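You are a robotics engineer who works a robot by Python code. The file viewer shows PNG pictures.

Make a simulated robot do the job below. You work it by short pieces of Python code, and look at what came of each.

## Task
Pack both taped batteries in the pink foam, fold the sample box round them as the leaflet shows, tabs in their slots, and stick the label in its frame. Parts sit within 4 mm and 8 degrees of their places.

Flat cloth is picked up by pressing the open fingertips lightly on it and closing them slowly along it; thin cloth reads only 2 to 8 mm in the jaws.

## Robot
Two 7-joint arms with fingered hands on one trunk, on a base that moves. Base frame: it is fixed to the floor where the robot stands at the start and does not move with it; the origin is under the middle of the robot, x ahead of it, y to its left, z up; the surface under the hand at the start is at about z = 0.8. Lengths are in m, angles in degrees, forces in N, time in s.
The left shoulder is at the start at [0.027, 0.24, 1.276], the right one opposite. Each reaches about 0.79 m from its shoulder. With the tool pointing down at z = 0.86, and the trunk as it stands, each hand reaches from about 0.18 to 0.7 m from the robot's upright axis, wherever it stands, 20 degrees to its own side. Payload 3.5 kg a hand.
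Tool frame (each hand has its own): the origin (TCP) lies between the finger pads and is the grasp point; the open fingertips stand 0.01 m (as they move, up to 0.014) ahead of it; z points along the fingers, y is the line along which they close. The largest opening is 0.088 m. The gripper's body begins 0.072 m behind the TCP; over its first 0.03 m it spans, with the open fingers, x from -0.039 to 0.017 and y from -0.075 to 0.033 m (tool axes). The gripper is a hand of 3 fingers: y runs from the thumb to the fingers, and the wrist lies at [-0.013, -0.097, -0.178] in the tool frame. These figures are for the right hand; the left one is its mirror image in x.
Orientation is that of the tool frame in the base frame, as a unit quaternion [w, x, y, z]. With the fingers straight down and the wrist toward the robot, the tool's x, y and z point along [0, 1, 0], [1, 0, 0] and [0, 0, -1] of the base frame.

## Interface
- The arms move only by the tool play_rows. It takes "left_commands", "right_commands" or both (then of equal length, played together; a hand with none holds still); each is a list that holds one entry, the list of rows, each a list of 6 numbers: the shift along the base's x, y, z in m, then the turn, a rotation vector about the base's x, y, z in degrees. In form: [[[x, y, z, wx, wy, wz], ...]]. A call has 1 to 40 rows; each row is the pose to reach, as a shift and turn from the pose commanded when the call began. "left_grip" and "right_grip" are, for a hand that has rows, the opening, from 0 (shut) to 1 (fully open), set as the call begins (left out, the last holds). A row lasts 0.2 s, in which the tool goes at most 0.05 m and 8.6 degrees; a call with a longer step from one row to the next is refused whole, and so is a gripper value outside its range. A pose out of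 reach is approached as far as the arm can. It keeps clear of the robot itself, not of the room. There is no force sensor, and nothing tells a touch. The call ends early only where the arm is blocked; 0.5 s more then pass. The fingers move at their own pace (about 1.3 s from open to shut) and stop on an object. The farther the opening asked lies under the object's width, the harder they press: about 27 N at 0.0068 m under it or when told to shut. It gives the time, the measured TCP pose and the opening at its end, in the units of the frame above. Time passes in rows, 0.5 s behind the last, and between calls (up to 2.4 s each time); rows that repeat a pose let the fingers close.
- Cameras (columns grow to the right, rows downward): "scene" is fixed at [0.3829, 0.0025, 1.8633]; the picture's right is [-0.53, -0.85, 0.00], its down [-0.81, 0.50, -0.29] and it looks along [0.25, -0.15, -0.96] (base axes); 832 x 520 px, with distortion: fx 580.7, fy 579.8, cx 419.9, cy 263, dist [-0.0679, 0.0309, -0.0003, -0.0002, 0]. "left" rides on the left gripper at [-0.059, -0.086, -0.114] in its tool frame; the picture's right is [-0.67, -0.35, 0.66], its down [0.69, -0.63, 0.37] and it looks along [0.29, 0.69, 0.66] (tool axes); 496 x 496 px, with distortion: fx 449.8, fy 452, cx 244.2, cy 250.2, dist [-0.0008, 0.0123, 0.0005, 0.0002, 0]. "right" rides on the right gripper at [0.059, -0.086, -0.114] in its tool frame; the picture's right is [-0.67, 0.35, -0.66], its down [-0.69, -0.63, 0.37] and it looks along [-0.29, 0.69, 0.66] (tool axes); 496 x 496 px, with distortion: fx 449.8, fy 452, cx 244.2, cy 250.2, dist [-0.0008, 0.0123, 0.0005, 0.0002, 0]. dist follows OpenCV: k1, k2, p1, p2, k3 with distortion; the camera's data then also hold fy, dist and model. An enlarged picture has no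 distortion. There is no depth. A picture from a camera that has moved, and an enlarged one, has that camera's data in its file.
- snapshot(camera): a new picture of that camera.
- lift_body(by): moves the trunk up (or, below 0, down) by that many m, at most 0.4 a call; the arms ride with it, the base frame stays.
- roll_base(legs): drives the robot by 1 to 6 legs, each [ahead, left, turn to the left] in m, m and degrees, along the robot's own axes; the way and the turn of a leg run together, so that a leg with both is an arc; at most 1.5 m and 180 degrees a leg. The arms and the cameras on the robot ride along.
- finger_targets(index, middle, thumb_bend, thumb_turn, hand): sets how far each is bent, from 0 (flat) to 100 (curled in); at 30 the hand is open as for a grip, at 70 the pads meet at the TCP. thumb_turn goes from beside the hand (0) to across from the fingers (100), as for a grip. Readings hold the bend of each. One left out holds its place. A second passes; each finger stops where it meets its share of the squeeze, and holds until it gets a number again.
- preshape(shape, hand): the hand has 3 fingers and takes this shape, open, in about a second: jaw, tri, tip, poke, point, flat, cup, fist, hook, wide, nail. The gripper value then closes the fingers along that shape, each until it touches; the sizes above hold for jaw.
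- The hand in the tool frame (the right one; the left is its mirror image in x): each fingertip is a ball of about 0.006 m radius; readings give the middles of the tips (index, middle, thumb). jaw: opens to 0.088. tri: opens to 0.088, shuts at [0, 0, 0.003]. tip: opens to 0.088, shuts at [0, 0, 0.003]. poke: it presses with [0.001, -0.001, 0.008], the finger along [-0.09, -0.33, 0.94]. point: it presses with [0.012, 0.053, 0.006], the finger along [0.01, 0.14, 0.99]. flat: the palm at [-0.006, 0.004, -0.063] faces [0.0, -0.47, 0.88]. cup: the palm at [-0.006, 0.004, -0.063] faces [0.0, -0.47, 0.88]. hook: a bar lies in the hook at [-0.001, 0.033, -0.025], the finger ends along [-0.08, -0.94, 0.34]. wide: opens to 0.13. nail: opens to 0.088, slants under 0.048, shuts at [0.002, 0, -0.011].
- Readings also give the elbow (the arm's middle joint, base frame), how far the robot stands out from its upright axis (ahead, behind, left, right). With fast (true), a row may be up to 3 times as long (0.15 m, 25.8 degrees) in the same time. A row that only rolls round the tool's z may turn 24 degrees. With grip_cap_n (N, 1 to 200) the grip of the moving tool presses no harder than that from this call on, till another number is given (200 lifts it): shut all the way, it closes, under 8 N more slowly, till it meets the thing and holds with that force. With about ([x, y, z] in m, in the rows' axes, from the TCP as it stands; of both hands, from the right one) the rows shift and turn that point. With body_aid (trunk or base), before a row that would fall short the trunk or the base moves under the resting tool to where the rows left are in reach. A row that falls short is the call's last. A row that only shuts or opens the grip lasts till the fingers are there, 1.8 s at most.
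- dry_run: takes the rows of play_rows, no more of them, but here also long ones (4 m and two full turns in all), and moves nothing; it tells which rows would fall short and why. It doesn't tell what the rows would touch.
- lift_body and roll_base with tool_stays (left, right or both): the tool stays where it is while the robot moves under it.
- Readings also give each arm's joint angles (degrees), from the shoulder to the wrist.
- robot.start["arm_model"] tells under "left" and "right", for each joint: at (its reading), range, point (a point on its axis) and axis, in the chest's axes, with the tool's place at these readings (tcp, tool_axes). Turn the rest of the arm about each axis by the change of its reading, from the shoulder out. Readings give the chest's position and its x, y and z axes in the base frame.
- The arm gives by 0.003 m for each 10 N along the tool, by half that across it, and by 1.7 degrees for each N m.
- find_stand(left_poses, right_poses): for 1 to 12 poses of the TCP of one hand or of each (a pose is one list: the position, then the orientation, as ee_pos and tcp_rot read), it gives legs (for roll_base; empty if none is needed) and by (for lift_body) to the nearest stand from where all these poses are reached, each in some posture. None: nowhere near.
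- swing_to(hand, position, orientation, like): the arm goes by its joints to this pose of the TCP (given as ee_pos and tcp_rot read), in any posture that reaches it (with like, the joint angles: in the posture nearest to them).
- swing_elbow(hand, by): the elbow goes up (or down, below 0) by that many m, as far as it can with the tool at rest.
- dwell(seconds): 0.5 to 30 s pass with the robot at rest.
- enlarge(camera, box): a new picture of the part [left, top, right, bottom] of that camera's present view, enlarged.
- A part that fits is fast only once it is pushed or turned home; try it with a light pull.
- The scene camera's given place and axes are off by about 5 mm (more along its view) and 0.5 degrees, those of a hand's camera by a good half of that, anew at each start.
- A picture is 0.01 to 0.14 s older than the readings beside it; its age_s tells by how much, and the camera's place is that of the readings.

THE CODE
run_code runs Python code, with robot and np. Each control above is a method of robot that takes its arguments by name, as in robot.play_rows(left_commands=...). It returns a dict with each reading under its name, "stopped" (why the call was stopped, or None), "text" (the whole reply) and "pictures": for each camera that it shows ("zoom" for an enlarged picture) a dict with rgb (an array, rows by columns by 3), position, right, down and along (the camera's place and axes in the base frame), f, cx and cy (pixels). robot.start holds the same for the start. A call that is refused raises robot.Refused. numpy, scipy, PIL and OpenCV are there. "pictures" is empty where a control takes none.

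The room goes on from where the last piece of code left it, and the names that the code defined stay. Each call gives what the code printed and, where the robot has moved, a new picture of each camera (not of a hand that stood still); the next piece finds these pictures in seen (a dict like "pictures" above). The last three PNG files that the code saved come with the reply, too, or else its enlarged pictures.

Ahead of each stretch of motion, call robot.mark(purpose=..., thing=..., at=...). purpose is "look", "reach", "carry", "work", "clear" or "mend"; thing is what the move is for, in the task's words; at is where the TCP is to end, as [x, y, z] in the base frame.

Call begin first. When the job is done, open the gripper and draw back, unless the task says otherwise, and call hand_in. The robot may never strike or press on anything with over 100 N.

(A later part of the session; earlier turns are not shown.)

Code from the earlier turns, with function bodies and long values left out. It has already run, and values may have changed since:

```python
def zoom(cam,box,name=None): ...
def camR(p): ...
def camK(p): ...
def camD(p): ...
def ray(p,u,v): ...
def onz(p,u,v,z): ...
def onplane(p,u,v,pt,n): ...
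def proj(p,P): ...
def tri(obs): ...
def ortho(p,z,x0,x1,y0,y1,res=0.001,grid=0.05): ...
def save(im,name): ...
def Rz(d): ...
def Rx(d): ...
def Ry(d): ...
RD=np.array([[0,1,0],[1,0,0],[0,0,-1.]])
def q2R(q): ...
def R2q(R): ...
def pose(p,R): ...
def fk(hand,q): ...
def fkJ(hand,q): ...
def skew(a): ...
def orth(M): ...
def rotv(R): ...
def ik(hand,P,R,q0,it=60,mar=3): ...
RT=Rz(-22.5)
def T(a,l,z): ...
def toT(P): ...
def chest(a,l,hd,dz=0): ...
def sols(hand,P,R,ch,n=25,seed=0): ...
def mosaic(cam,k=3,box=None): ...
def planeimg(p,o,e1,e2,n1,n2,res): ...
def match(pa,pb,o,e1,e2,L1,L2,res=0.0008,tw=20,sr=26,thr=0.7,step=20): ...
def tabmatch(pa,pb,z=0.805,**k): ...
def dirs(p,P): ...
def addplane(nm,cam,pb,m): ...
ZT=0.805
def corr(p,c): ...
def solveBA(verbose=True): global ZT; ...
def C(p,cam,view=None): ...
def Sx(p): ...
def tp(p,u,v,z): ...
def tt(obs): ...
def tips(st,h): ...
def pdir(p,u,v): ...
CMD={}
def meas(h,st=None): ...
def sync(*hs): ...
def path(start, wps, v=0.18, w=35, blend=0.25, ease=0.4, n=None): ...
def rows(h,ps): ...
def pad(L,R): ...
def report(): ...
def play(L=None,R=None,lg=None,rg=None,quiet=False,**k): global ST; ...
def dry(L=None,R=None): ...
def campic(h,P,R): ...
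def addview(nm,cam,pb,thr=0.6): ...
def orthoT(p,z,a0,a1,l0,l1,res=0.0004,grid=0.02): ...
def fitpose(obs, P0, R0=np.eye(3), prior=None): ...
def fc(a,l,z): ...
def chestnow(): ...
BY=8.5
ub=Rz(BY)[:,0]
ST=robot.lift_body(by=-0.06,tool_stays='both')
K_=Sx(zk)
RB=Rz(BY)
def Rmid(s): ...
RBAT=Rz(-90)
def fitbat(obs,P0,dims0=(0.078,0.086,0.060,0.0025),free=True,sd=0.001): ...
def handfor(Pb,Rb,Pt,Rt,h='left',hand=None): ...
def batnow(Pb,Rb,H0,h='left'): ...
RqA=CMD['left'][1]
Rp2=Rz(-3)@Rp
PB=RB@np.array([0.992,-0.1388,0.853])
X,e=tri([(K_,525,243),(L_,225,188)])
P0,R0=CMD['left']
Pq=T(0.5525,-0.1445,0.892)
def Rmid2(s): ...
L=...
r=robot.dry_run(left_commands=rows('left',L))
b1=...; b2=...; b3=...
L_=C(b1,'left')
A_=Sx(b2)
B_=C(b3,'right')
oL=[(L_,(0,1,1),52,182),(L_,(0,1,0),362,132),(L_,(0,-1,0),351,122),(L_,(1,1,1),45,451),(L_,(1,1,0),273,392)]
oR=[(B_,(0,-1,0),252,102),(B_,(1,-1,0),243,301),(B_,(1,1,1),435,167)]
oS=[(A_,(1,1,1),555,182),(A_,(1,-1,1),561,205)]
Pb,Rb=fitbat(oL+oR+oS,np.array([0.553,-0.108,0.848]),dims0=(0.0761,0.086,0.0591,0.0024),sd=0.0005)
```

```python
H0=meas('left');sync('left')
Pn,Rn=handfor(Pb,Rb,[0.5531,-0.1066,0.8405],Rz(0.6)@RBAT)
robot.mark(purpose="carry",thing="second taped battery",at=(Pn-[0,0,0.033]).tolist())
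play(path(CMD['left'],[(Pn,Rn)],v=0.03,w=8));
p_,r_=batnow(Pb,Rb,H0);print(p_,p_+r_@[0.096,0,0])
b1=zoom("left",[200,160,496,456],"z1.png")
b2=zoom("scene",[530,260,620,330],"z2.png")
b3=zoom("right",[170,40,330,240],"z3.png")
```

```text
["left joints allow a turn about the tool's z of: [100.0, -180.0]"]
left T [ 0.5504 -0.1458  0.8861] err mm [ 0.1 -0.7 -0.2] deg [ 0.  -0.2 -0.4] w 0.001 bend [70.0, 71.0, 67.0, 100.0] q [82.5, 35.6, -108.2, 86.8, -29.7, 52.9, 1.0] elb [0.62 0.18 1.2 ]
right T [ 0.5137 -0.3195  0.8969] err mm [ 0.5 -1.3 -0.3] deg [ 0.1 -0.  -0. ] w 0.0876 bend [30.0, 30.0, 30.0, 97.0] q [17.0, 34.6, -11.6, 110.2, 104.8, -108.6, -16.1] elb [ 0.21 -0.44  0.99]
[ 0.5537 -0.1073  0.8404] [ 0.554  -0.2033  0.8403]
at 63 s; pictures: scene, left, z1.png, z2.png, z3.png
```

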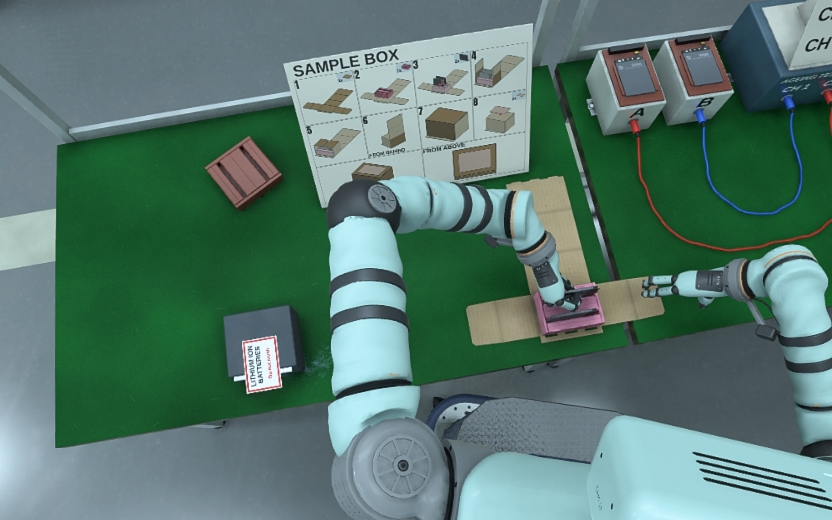

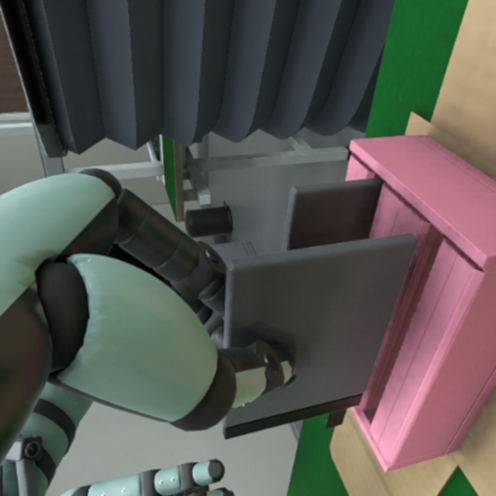

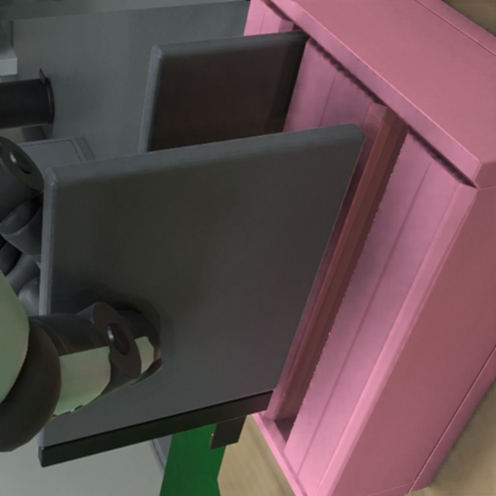

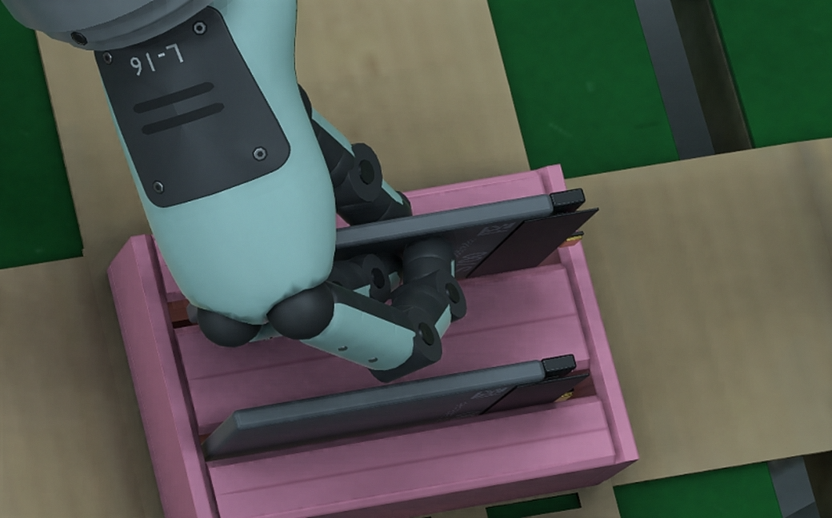

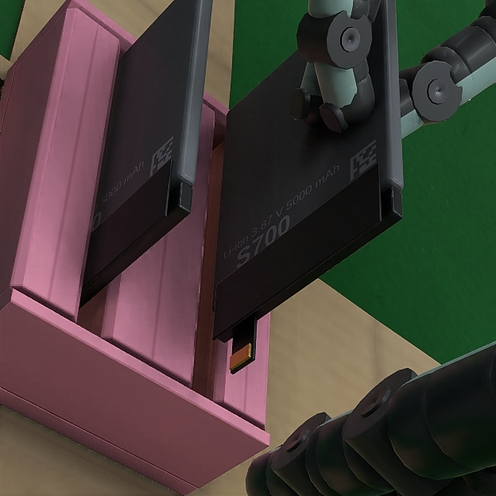

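```python
L_=C(b1,'left');A_=Sx(b2);B_=C(b3,'right')
nb_=tt([(B_,228,115),(L_,352,122)]);ct=tt([(B_,255,361),(L_,210,449)]);print(nb_,ct)
P0,R0=CMD['left']
P1=P0+T(-0.0003,0.0008,-0.002);P2=P1+[0,0,-0.0325]
robot.mark(purpose="work",thing="second taped battery",at=P2.tolist())
if abs(nb_[0][0]-0.551)<0.002 and ct[0][1]>-0.2052:
    play(path(CMD['left'],[(P1,R0,0.01),(P2,R0)],v=0.025,blend=0.1));
    print(ST['left_fingertips'])
    p_,r_=batnow(Pb,Rb,H0);print(p_,p_+r_@[0.096,0,0])
    b1=zoom("left",[200,100,496,456],"z1.png")
    b2=zoom("scene",[530,270,620,340],"z2.png")
    b3=zoom("right",[130,10,330,210],"z3.png")
```

```text
(array([ 0.5511, -0.1079,  0.8401]), np.float64(0.02)) (array([ 0.5557, -0.2042,  0.8535]), np.float64(0.08))
["left joints allow a turn about the tool's z of: [100.0, -170.0]"]
left T [ 0.5509 -0.1439  0.8536] err mm [1.  0.3 1.8] deg [-0.1 -0.1 -0.4] w 0.0012 bend [70.0, 71.0, 67.0, 100.0] q [78.4, 32.8, -108.3, 81.7, -30.7, 53.7, -2.0] elb [0.62 0.17 1.17]
right T [ 0.5132 -0.3192  0.8971] err mm [ 0.1 -0.9 -0.1] deg [0. 0. 0.] w 0.0876 bend [30.0, 30.0, 30.0, 97.0] q [17.0, 34.6, -11.6, 110.2, 104.8, -108.6, -16.1] elb [ 0.21 -0.44  0.99]
[[-0.0037, 0.0029, 0.0051], [0.009, 0.0043, 0.0027], [0.0011, -0.0077, 0.0023]]
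[ 0.5541 -0.1056  0.8078] [ 0.5545 -0.2016  0.8079]
at 65 s; pictures: scene, left, z1.png, z2.png, z3.png
```

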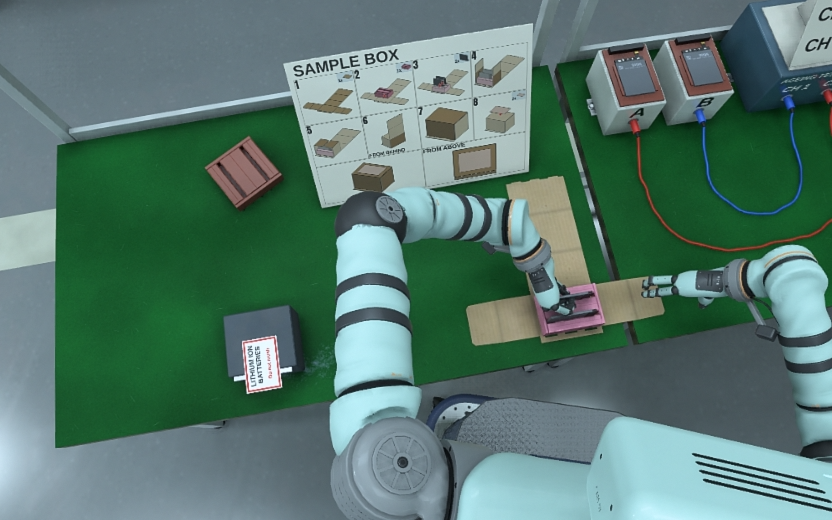

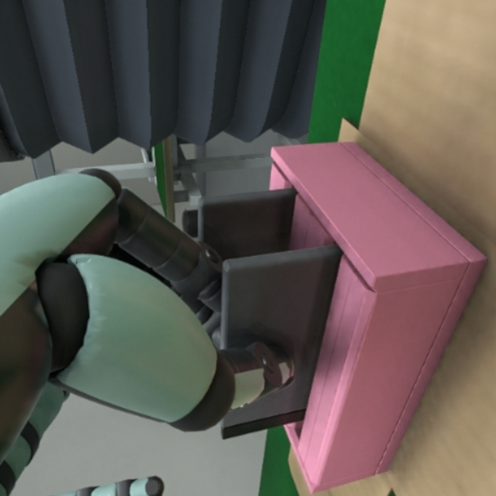

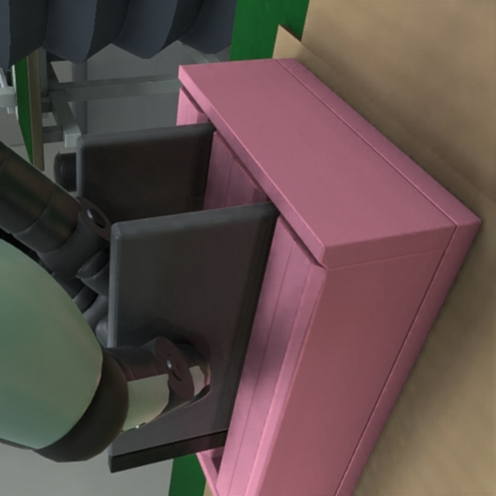

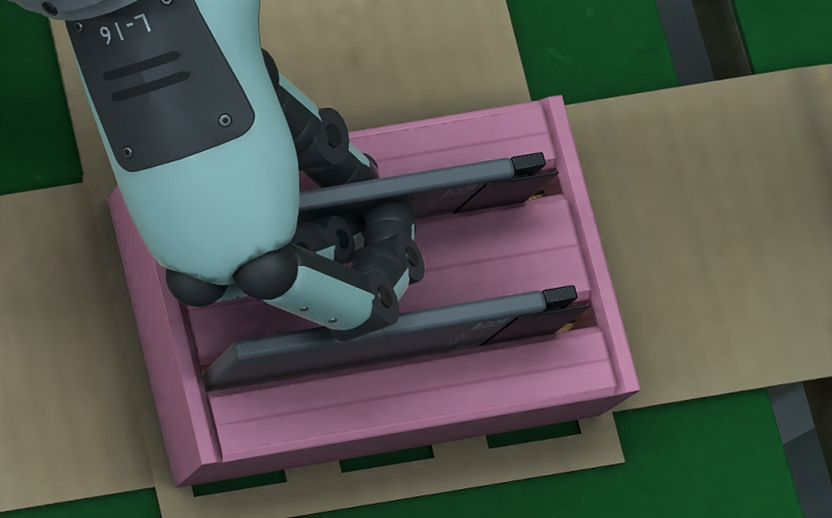

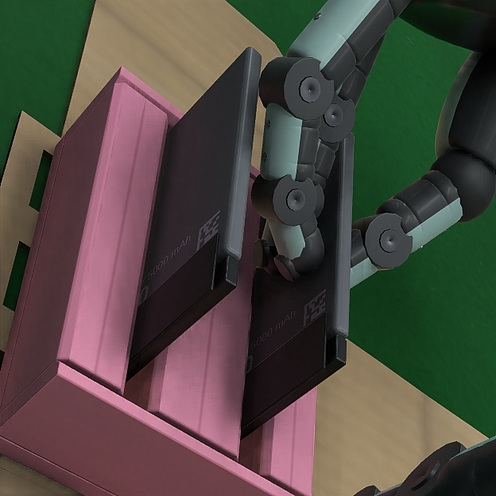

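```python
L_=C(b1,'left');A_=Sx(b2);B_=C(b3,'right')
print('foam top',[tp(A_,*uv,ZT+0.036) for uv in [(562,96),(639,390),(199,465)]],'bottom',[tp(A_,*uv,ZT+0.002) for uv in [(108,203),(178,486)]])
print('blank',[tp(A_,*uv,ZT+0.002) for uv in [(625,462),(82,181),(153,489),(192,497),(581,433)]])
print('L cam bottom',tp(L_,482,224,ZT+0.002),tp(L_,297,59,ZT+0.002),'lip',tp(L_,279,26,ZT+0.002))
print('A pcm',tt([(B_,238,281),(A_,574,286)]),'B pcm',tt([(B_,346,362),(A_,542,152),(L_,111,472)]))
print('A near top',tt([(B_,250,48),(A_,237,345),(L_,79,137)]))
print('mid PIP',tt([(B_,310,89),(A_,385,299)]),'idx DIP?',tt([(B_,334,120),(A_,342,238)]))
```

```text
foam top [array([ 0.5739, -0.2102,  0.8375]), array([ 0.4986, -0.2106,  0.8375]), array([ 0.4974, -0.1006,  0.8375])] bottom [array([ 0.572 , -0.1005,  0.8035]), array([ 0.4978, -0.1023,  0.8035])]
blank [array([ 0.4861, -0.2144,  0.8035]), array([ 0.5787, -0.0952,  0.8035]), array([ 0.4981, -0.096 ,  0.8035]), array([ 0.4946, -0.1052,  0.8035]), array([ 0.495 , -0.2053,  0.8035])]
L cam bottom [ 0.576  -0.0983  0.8035] [ 0.5029 -0.0984  0.8035] lip [ 0.4901 -0.0941  0.8035]
A pcm (array([ 0.5209, -0.1906,  0.8692]), np.float64(0.05)) B pcm (array([ 0.5548, -0.1912,  0.8673]), np.float64(0.79))
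A near top (array([ 0.5184, -0.1073,  0.8676]), np.float64(1.84))
mid PIP (array([ 0.5221, -0.1403,  0.8871]), np.float64(0.29)) idx DIP? (array([ 0.5367, -0.1344,  0.8821]), np.float64(1.96))
at 65 s; pictures: none, as the robot has not moved
```

```python
P0,R0=CMD['left']
P1=P0+T(0.0042,0,0.0018)
robot.mark(purpose="work",thing="pink foam",at=P1.tolist())
play(path(CMD['left'],[(P0+T(0.001,0,0.0018),R0),(P1,R0)],v=0.008,blend=0.05));
b1=zoom("left",[200,100,496,456],"z1.png")
b2=zoom("scene",[530,270,620,340],"z2.png")
b3=zoom("right",[100,20,320,240],"z3.png")
```

```text
["left joints allow a turn about the tool's z of: [100.0, -170.0]"]
left T [ 0.5557 -0.145   0.8531] err mm [ 1.5 -0.8 -0.5] deg [ 0.  -0.2 -0.3] w 0.0013 bend [70.0, 71.0, 67.0, 100.0] q [78.5, 32.7, -108.3, 80.8, -30.9, 54.8, -2.4] elb [0.62 0.17 1.17]
right T [ 0.5135 -0.3195  0.897 ] err mm [ 0.3 -1.3 -0.2] deg [ 0.1 -0.  -0. ] w 0.0876 bend [30.0, 30.0, 30.0, 97.0] q [17.0, 34.6, -11.6, 110.2, 104.8, -108.6, -16.1] elb [ 0.21 -0.44  0.99]
at 66 s; pictures: scene, left, z1.png, z2.png, z3.png
```

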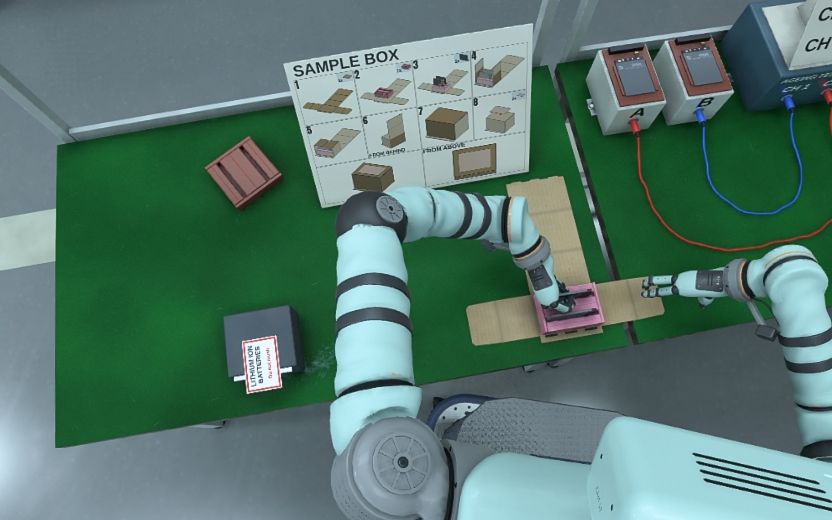

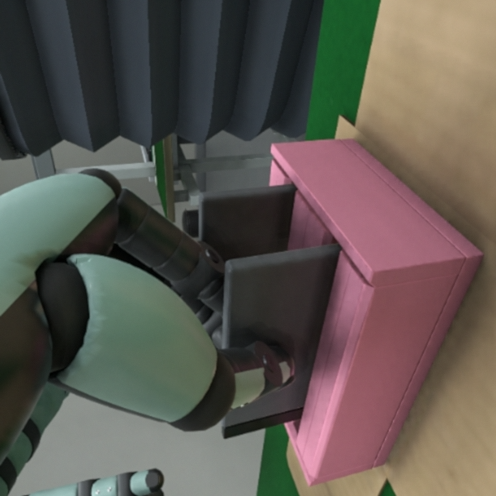

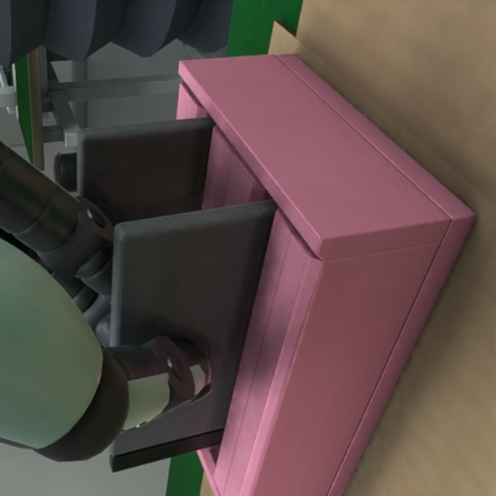

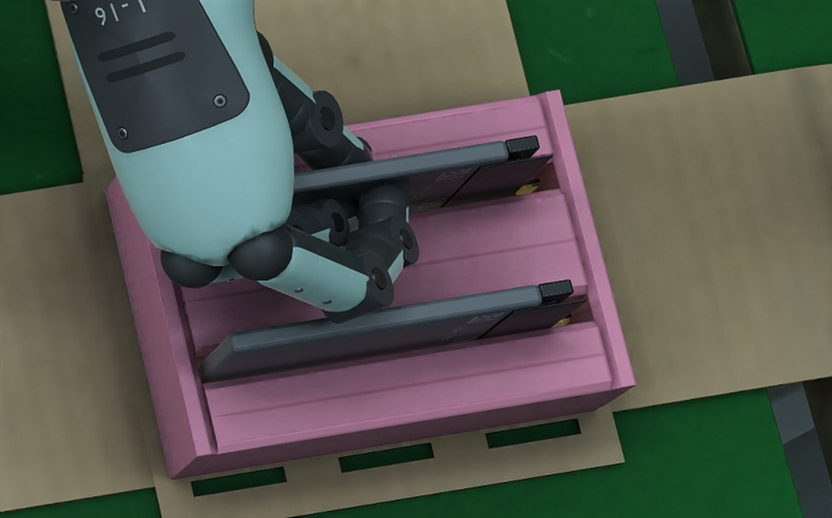

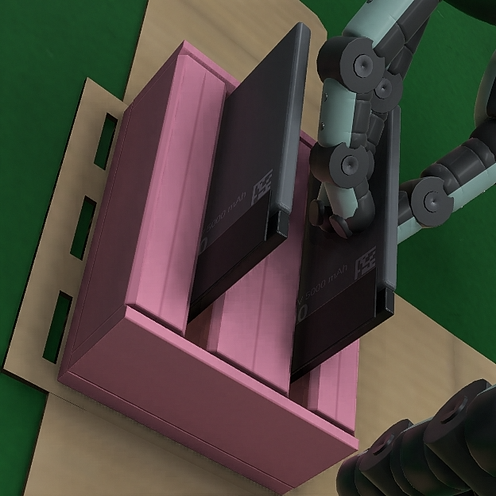

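```python
L_=C(b1,'left');A_=Sx(b2);B_=C(b3,'right')
print('foam top',[tp(A_,*uv,ZT+0.036) for uv in [(559,90),(634,385),(194,457)]],'bottom',[tp(A_,*uv,ZT+0.002) for uv in [(105,197),(172,479)]])
print('R cam',[tp(B_,*uv,ZT+0.002) for uv in [(58,379),(4,370),(87,78),(58,289),(42,358)]],[tp(B_,*uv,ZT+0.036) for uv in [(126,311),(185,40),(358,447)]])
```

```text
foam top [array([ 0.5755, -0.2098,  0.8375]), array([ 0.5   , -0.2097,  0.8375]), array([ 0.4995, -0.0998,  0.8375])] bottom [array([ 0.5736, -0.1001,  0.8035]), array([ 0.4998, -0.1012,  0.8035])]
R cam [array([ 0.5007, -0.2093,  0.8035]), array([ 0.4867, -0.2146,  0.8035]), array([ 0.4861, -0.0974,  0.8035]), array([ 0.4945, -0.1814,  0.8035]), array([ 0.4952, -0.2055,  0.8035])] [array([ 0.5002, -0.2087,  0.8375]), array([ 0.5001, -0.1011,  0.8375]), array([ 0.5755, -0.2092,  0.8375])]
at 66 s; pictures: none, as the robot has not moved
```

```python
P0,R0=CMD['left']
Pe=P0+T(-0.002,0,-0.0025)
robot.mark(purpose="work",thing="second taped battery",at=Pe.tolist())
play([(P0+T(0.0008,0,0),R0),(P0+T(0.0014,0,0),R0),(P0+T(0.0014,0,0),R0),(P0+T(-0.001,0,0),R0),(P0+T(-0.002,0,-0.001),R0),(Pe,R0)]);
c=(Pe+[0,0,0.002],R0)
robot.mark(purpose="clear",thing="second taped battery",at=(Pe+[0,0,0.05]).tolist())
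play([c]*3+path(c,[(c[0]+T(0,0.004,0.05),R0)],v=0.08),lg=0.17);
b2=zoom("scene",[530,270,620,340],"z2.png")
b3=zoom("right",[100,20,320,240],"z3.png")
```

```text
["left joints allow a turn about the tool's z of: [100.0, -170.0]"]
left T [ 0.5517 -0.1443  0.8535] err mm [-0.4 -0.1  2.4] deg [-0.  -0.2 -0.4] w 0.0011 bend [70.0, 71.0, 67.0, 100.0] q [78.3, 32.8, -108.2, 81.3, -30.9, 54.2, -2.2] elb [0.62 0.18 1.18]
right T [ 0.5121 -0.3188  0.8979] err mm [-1.1 -0.6  0.7] deg [0. 0. 0.] w 0.0876 bend [30.0, 30.0, 30.0, 97.0] q [17.0, 34.5, -11.6, 110.1, 104.8, -108.6, -16.1] elb [ 0.21 -0.44  0.99]
["left joints allow a turn about the tool's z of: [100.0, -180.0]"]
left T [ 0.5525 -0.1411  0.9016] err mm [ 0.3 -0.9 -1.5] deg [ 0.  -0.2 -0.3] w 0.0165 bend [63.0, 64.0, 63.0, 100.0] q [83.9, 37.9, -107.6, 89.4, -30.4, 53.2, 2.5] elb [0.62 0.19 1.21]
right T [ 0.5136 -0.3184  0.8967] err mm [ 0.5 -0.1 -0.5] deg [ 0.1 -0.  -0. ] w 0.0876 bend [30.0, 30.0, 30.0, 97.0] q [17.0, 34.6, -11.6, 110.2, 104.8, -108.6, -16.1] elb [ 0.21 -0.44  0.99]
at 70 s; pictures: scene, left, z2.png, z3.png
```

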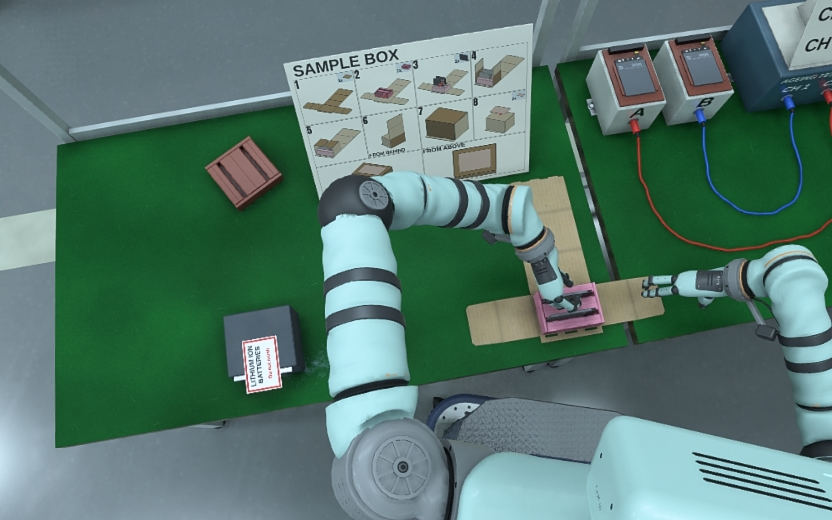

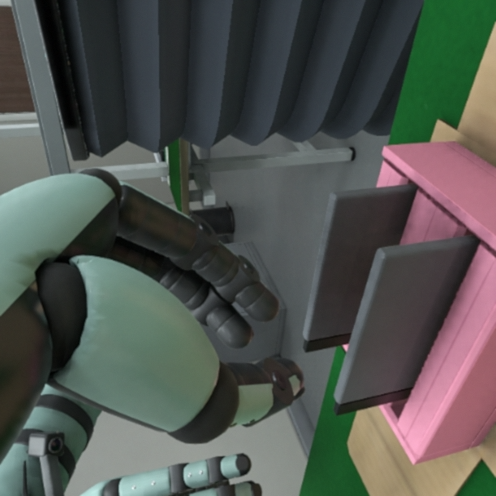

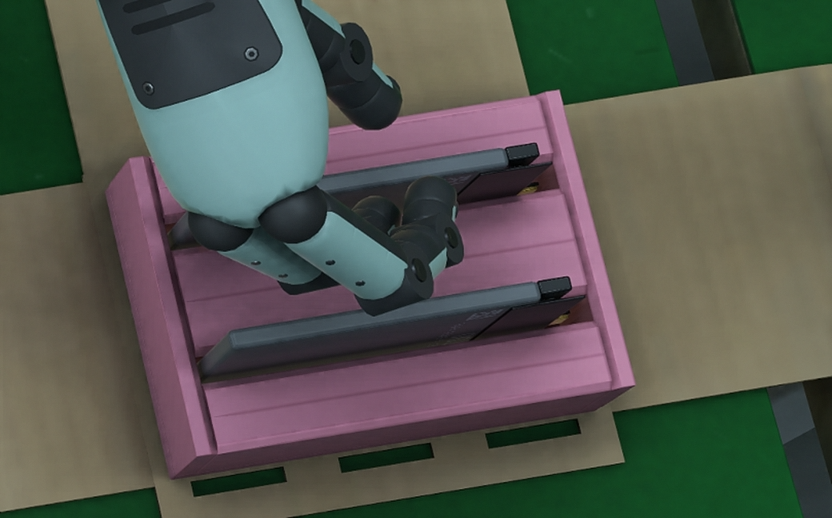

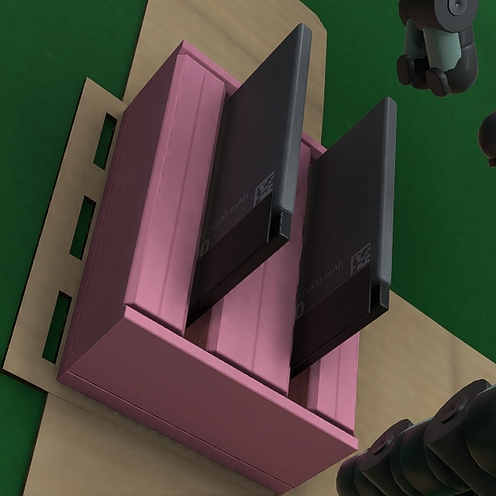

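```python
robot.mark(purpose="reach",thing="sample box right side",at=T(0.54,-0.335,0.81).tolist())
ST=robot.preshape(shape='nail',hand='right');print(ST['right_fingertips'],ST['right_bend'],ST['right_width'])
e1=zoom("right",[90,140,173,223],"z1.png")
B_=C(e1,'right')
e2=zoom("scene",[620,250,760,337],"z2.png")
e3=zoom("right",[100,160,496,496],"z3.png")
```

```text
[[-0.0006, 0.048, 0.0023], [-0.0072, -0.0025, -0.0362], [-0.0001, -0.0501, 0.0008]] [31.0, 90.0, 30.0, 97.0] 0.0861
at 71 s; pictures: scene, z1.png, z2.png, z3.png
```

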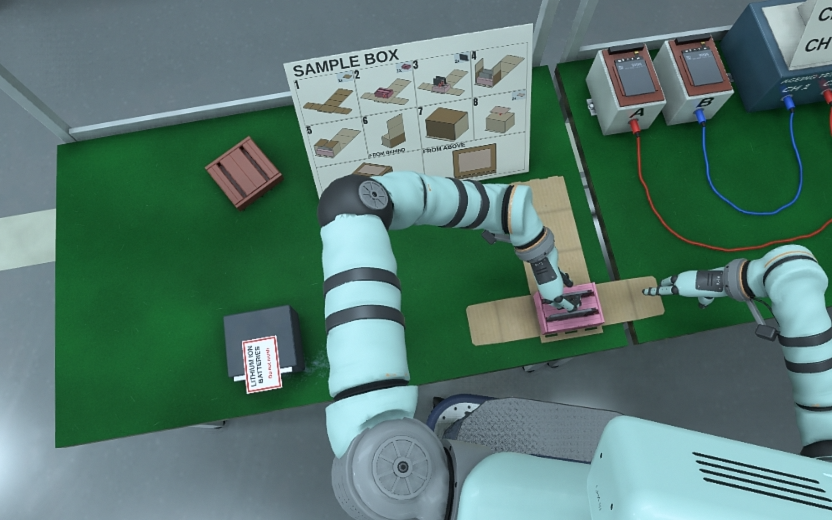

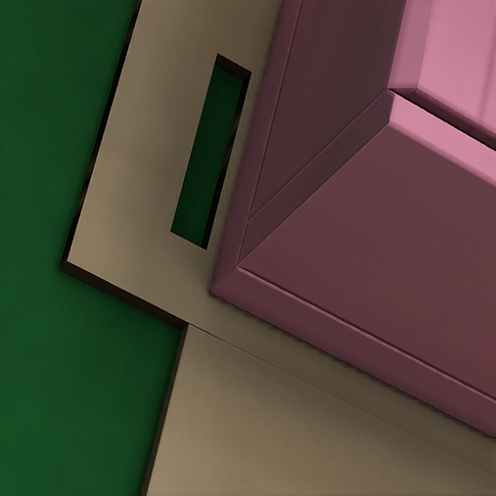

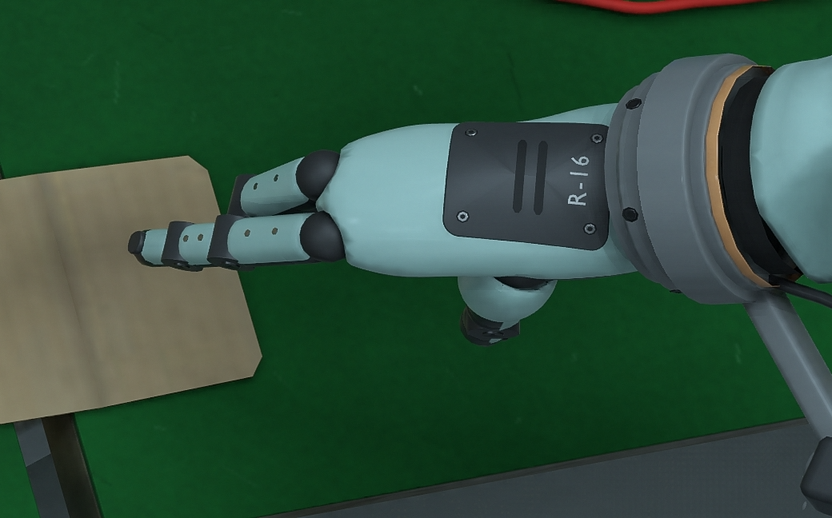

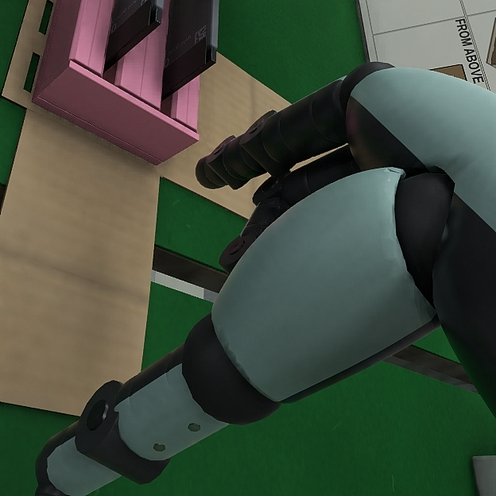

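```python
X0=onz(B_,60,270,ZT);o,d=ray(B_,70,263);t=((X0-o)[:2]@d[:2])/(d[:2]@d[:2]);print('thick',(o+d*t)[2]-ZT)
sync()
A_=Sx(b2);print('B top',[tp(A_,*uv,0.8665) for uv in [(330,186),(505,160)]])
tipL=np.array([-0.0048,0.0142,0.0028]);print(ST['left_fingertips'])
for yaw in (0,15,30):
    RLh=Rz(yaw)@CMD['left'][1];PLh=T(0.5545,-0.125,0.876)-RLh@tipL
    print(yaw,np.round(proj(campic('left',PLh,RLh),[T(0.54,-0.345,0.805),T(0.54,-0.36,0.83),T(0.54,-0.285,0.805),T(0.54,-0.215,0.9)])).tolist())
def Rth(side,tilt,yaw=0):
    # thumb outside, fingers toward the box; side=-1 right wing, +1 left wing
    return RT@Rz(-side*90+yaw)@Ry(-tilt)@RD
Rn=Rth(-1,25);print(toT(Rn.T))
for yaw in (0,-15):
  Rn=Rth(-1,25,yaw)
  s=sols('right',T(0.54,-0.335,0.82),Rn,chestnow(),10)
  for x in s[:3]: print(np.round(x[0]),np.round(x[1]),x[2])
```

```text
thick 0.001751272982941643
B top [array([ 0.5546, -0.1396,  0.8665]), array([ 0.5542, -0.1827,  0.8665])]
[[-0.005, 0.0138, 0.0031], [0.009, 0.0132, 0.0026], [0.0, -0.014, 0.0021]]
0 [[325.0, 490.0], [290.0, 508.0], [340.0, 446.0], [192.0, 418.0]]
15 [[298.0, 413.0], [265.0, 425.0], [317.0, 385.0], [184.0, 372.0]]
30 [[280.0, 343.0], [248.0, 351.0], [301.0, 327.0], [176.0, 327.0]]
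[[-1.      0.      0.    ]
 [ 0.      0.9063  0.4226]
 [ 0.      0.4226 -0.9063]]
61.0 [ 47.  49. -68.  63. -63.  85.  41.] [ 0.3071 -0.4955  1.0896]
61.0 [ 38.  44. -48.  63. -84.  95.  44.] [ 0.2898 -0.4803  1.0547]
20.0 [  74.   46. -126.   63. -144.  -78. -121.] [ 0.3818 -0.4781  1.1705]
69.0 [ 30.  50. -45.  75. -74.  74.  60.] [ 0.2456 -0.4969  1.0524]
69.0 [ 43.  56. -70.  75. -48.  63.  52.] [ 0.2723 -0.5175  1.1   ]
29.0 [ 23.  41. -27.  74. 135. -87. -68.] [ 0.2338 -0.466   1.0136]
at 71 s; pictures: none, as the robot has not moved
```

```python
tipL=np.array([-0.005,0.0138,0.0031])
RLh=Rz(7)@CMD['left'][1];PLh=T(0.5545,-0.125,0.8755)-RLh@tipL
Rn=Rth(-1,25,-8)
L=path(CMD['left'],[(PLh+[0,0,0.012],RLh),(PLh,RLh,0.03)],v=0.06,blend=0.1)
R=path(CMD['right'],[(T(0.54,-0.335,0.836),Rn)],v=0.1,w=25)
L,R=pad(L,R)
r=robot.dry_run(left_commands=rows('left',L),right_commands=rows('right',R));print(r['text'])
robot.mark(purpose="reach",thing="sample box right side",at=T(0.54,-0.335,0.836).tolist())
if 'every row' in r['text']:
    play(L,R,rg=0.36);print(ST['right_fingertips'],toT(tips(ST,'right')),toT(tips(ST,'left')))
    e1=zoom("left",[250,396,350,496],"z1.png")
    e2=zoom("scene",[620,250,760,337],"z2.png")
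    e3=zoom("right",[140,300,300,460],"z3.png")
```

```text
every row is in reach
left fingertips at the last pose, as now bent (base frame): [[0.464, -0.328, 0.876], [0.462, -0.339, 0.885], [0.49, -0.34, 0.878]]
right fingertips at the last pose, as now bent (base frame): [[0.393, -0.477, 0.855], [0.368, -0.534, 0.868], [0.348, -0.554, 0.814]]
["left joints allow a turn about the tool's z of: [100.0, -170.0]", "right joints allow a turn about the tool's z of: [150.0, -170.0]"]
left T [ 0.5679 -0.1254  0.8798] err mm [-0.9  0.3 -0.3] deg [ 0.2  0.3 -0.1] w 0.0165 bend [63.0, 64.0, 63.0, 100.0] q [79.9, 40.8, -107.2, 90.0, -28.4, 47.6, 3.8] elb [0.62 0.21 1.2 ]
right T [ 0.54   -0.3345  0.8367] err mm [0.  0.5 0.7] deg [ 0.2 -0.3  0.2] w 0.0324 bend [65.0, 93.0, 45.0, 100.0] q [23.0, 27.5, -6.7, 72.2, 129.7, -116.0, -54.4] elb [ 0.25 -0.42  0.99]
[[0.0008, 0.0213, -0.0093], [-0.0074, -0.0026, -0.0402], [0.0017, -0.0218, -0.0114]] [[ 0.5412 -0.3192  0.8542]
 [ 0.5445 -0.3548  0.872 ]
 [ 0.535  -0.3586  0.8377]] [[ 0.5536 -0.1247  0.8753]
 [ 0.5557 -0.1348  0.8848]
 [ 0.5818 -0.1258  0.8771]]
at 73 s; pictures: scene, right, left, z1.png, z2.png, z3.png
```

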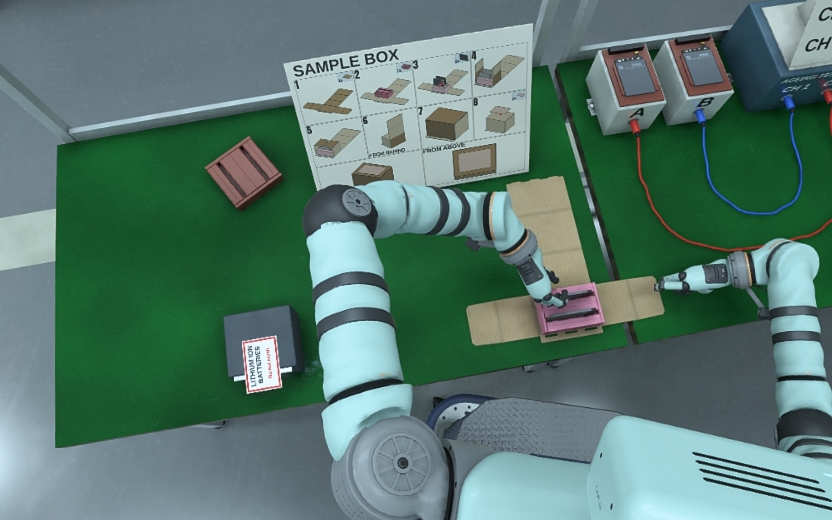

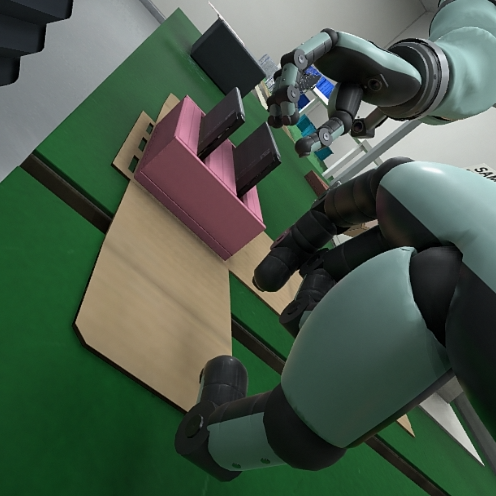

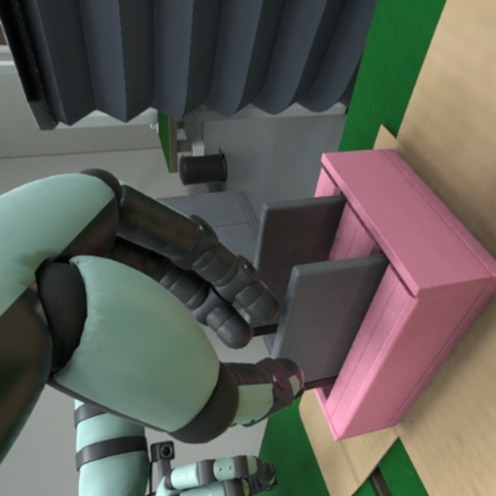

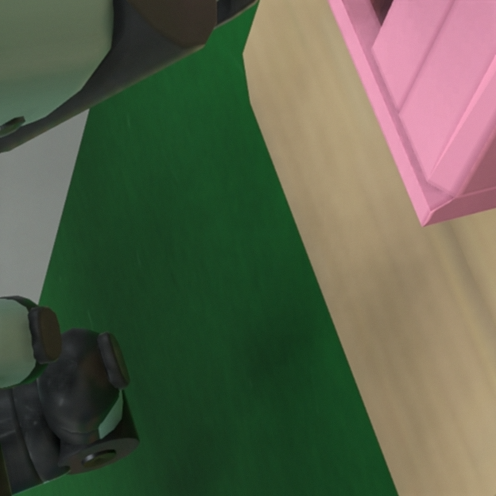

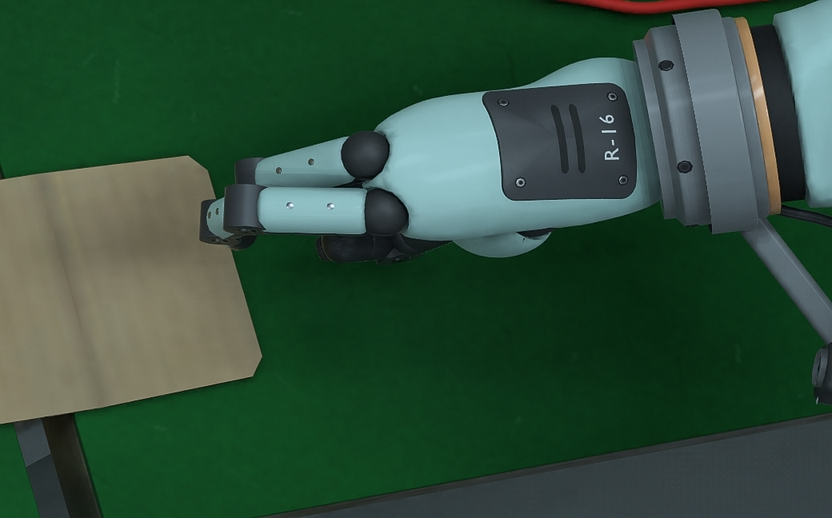

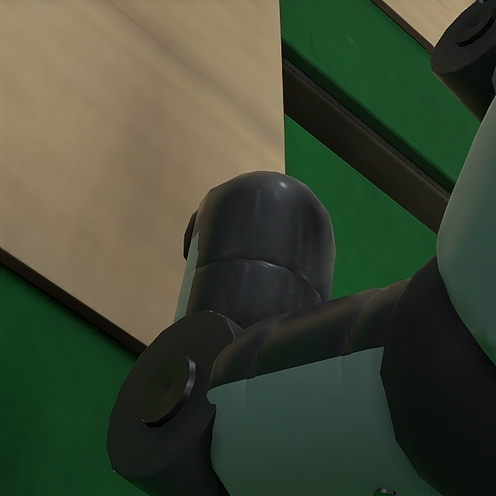

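```python
Pr,Rr=meas('right');E3=C(e3,'right');E1=C(e1,'left');E2=Sx(e2)
def tool(X): return (np.array(X)-Pr)@Rr
for xx in (0.007,0.008,0.009):
    X=onplane(E3,168,392,Pr+Rr[:,0]*xx,Rr[:,0]);print('IP R',tool(X),toT(X))
X=onplane(E1,98,458,Pr-Rr[:,0]*0.007,Rr[:,0]);print('IP L',tool(X),toT(X))
X,e=tri([(E3,264,238),(E1,75,375),(E2,331,248)]);print('ball',tool(X),toT(X),e)
for nm,uv in [('nail edge mid',(110,360)),('nail low',(127,385)),('nail far',(103,335)),('IP low',(138,440))]:
    o,d=ray(E1,*uv);X=o+d*((T(0.535,-0.353,0.83)-o)@d if 'nail' in nm else (T(0.54,-0.375,0.83)-o)@d);print(nm,toT(X))
print('nail in scene',tp(E2,318,250,0.833))
print('wing end',tp(E3,0,248,ZT+0.00175),tp(E3,143,345,ZT+0.00175),tp(E3,0,262,ZT),tp(E2,262,357,ZT+0.00175),tp(E2,207,170,ZT+0.00175))
e4=zoom("left",[236,440,296,496],"z1.png")
e5=zoom("right",[240,50,400,210],"z2.png")
```

```text
IP R [ 0.007  -0.045  -0.0211] [ 0.5263 -0.3828  0.8366]
IP R [ 0.008  -0.0458 -0.0229] [ 0.5251 -0.3842  0.8379]
IP R [ 0.009  -0.0467 -0.0248] [ 0.5239 -0.3856  0.8392]
IP L [-0.007  -0.0547 -0.0199] [ 0.5391 -0.3929  0.8315]
ball [ 0.0012 -0.0219 -0.011 ] [ 0.5355 -0.3586  0.8373] [0.00215377347660015, 0.0018323512210828448, 0.0031461313261696567]
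nail edge mid [ 0.5366 -0.3545  0.8341]
nail low [ 0.5405 -0.3553  0.8325]
nail far [ 0.5332 -0.3535  0.8343]
IP low [ 0.5428 -0.3754  0.8284]
nail in scene [ 0.534  -0.3538  0.833 ]
wing end [ 0.5316 -0.3423  0.8032] [ 0.5534 -0.3424  0.8032] [ 0.5331 -0.3422  0.8015] [ 0.5074 -0.3399  0.8032] [ 0.5715 -0.3396  0.8032]
at 73 s; pictures: z1.png, z2.png
```

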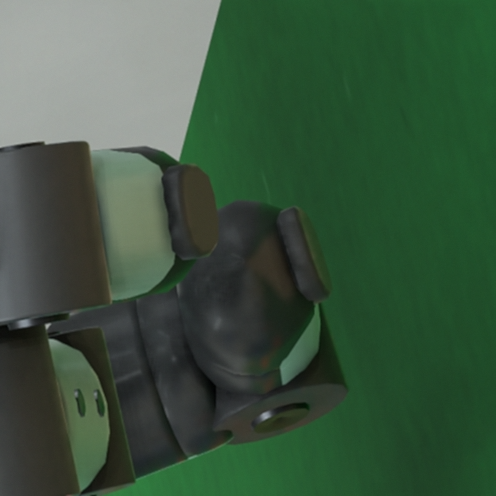

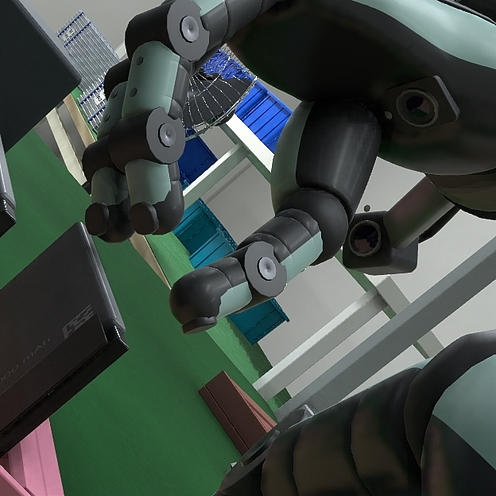

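```python
sync()
thR=np.array([0.0012,-0.0219,-0.011])
Rn=Rth(-1,10,-8)
def thumbpose(X,R,th): return (np.array(X)-R@th,R)
L=path(CMD['left'],[(CMD['left'][0]+T(0.0006,0,-0.0048),None)],v=0.01)
R=path(CMD['right'],[thumbpose(T(0.538,-0.351,0.815),Rn,thR)+(0.05,),thumbpose(T(0.538,-0.350,0.807),Rn,thR)+(0.015,)],w=20,blend=0.1)
robot.mark(purpose="work",thing="sample box right side",at=R[-1][0].tolist())
play(L,R);print(toT(tips(ST,'right')),toT(tips(ST,'left')))
e1=zoom("left",[270,420,350,496],"z1.png")
e2=zoom("scene",[620,250,760,337],"z2.png")
e3=zoom("right",[140,270,300,430],"z3.png")
```

```text
["left joints allow a turn about the tool's z of: [100.0, -170.0]", "right joints allow a turn about the tool's z of: [110.0, -180.0]"]
left T [ 0.5694 -0.1266  0.8791] err mm [ 0.9 -1.2  4.1] deg [-0.5  0.   0.1] w 0.0154 bend [64.0, 64.0, 62.0, 100.0] q [79.2, 40.5, -106.9, 88.9, -28.5, 48.5, 2.8] elb [0.62 0.21 1.19]
right T [ 0.5418 -0.3255  0.8012] err mm [-0.6  1.4  1.2] deg [-0.1 -0.  -0. ] w 0.0324 bend [65.0, 93.0, 45.0, 100.0] q [22.1, 24.4, -9.8, 77.3, 109.7, -110.7, -52.3] elb [ 0.25 -0.4   0.98]
[[ 0.5437 -0.3062  0.814 ]
 [ 0.5478 -0.3359  0.8404]
 [ 0.5369 -0.3485  0.8087]] [[ 0.5555 -0.1271  0.8733]
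 [ 0.5572 -0.136   0.8842]
 [ 0.5833 -0.127   0.8764]]
at 76 s; pictures: scene, right, z1.png, z2.png, z3.png
```

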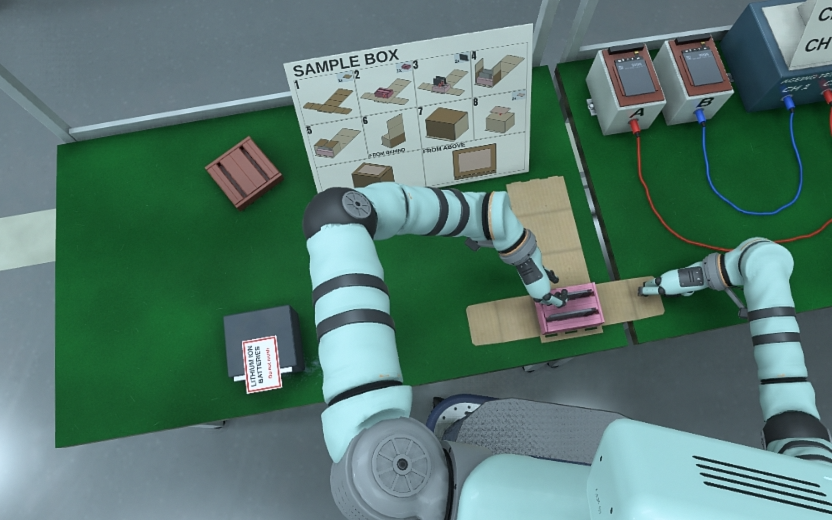

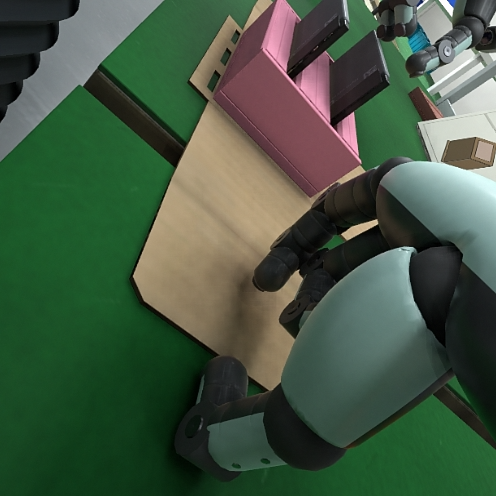

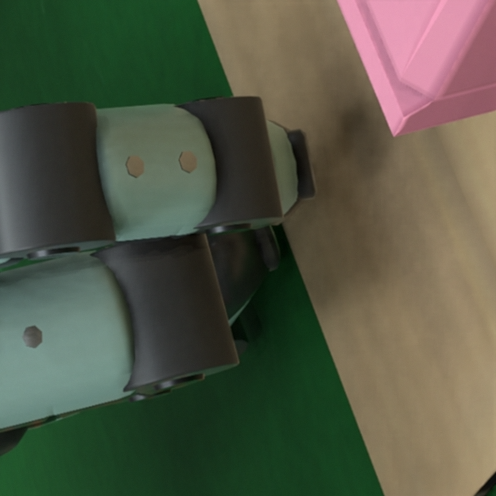

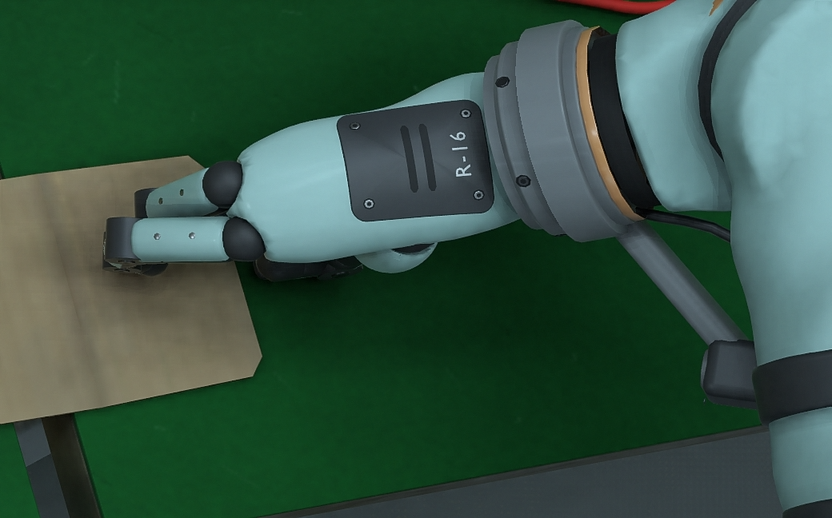

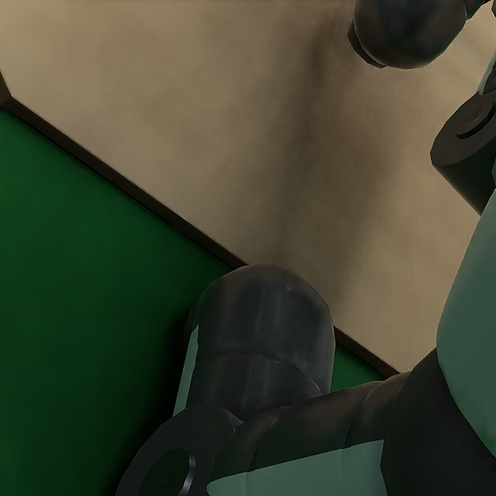

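```python
L=[(CMD['left'][0]+T(0,0,0.0012),CMD['left'][1])]
R=path(CMD['right'],[(CMD['right'][0]+T(0,0.0095,-0.0008),None)],v=0.012)
robot.mark(purpose="work",thing="sample box right side",at=R[-1][0].tolist())
play(L,R);print(toT(tips(ST,'right')))
e1=zoom("left",[270,420,350,496],"z1.png")
e2=zoom("scene",[540,255,680,342],"z2.png")
e3=zoom("right",[110,240,300,430],"z3.png")
```

```text
["left joints allow a turn about the tool's z of: [100.0, -170.0]", "right joints allow a turn about the tool's z of: [110.0, -180.0]"]
left T [ 0.569  -0.127   0.8794] err mm [ 0.5 -1.6  3.2] deg [-0.5 -0.1  0.2] w 0.0161 bend [63.0, 64.0, 62.0, 100.0] q [79.2, 40.6, -106.9, 89.2, -28.5, 48.3, 2.9] elb [0.62 0.21 1.2 ]
right T [ 0.5417 -0.3187  0.7995] err mm [-0.8 -1.2  0.3] deg [-0.2  0.2 -0.1] w 0.0327 bend [65.0, 93.0, 44.0, 100.0] q [21.8, 23.9, -10.4, 78.4, 108.8, -110.1, -51.6] elb [ 0.25 -0.4   0.97]
[[ 0.5437 -0.2993  0.8123]
 [ 0.5478 -0.329   0.8386]
 [ 0.5369 -0.3433  0.806 ]]
at 78 s; pictures: scene, right, z1.png, z2.png, z3.png
```

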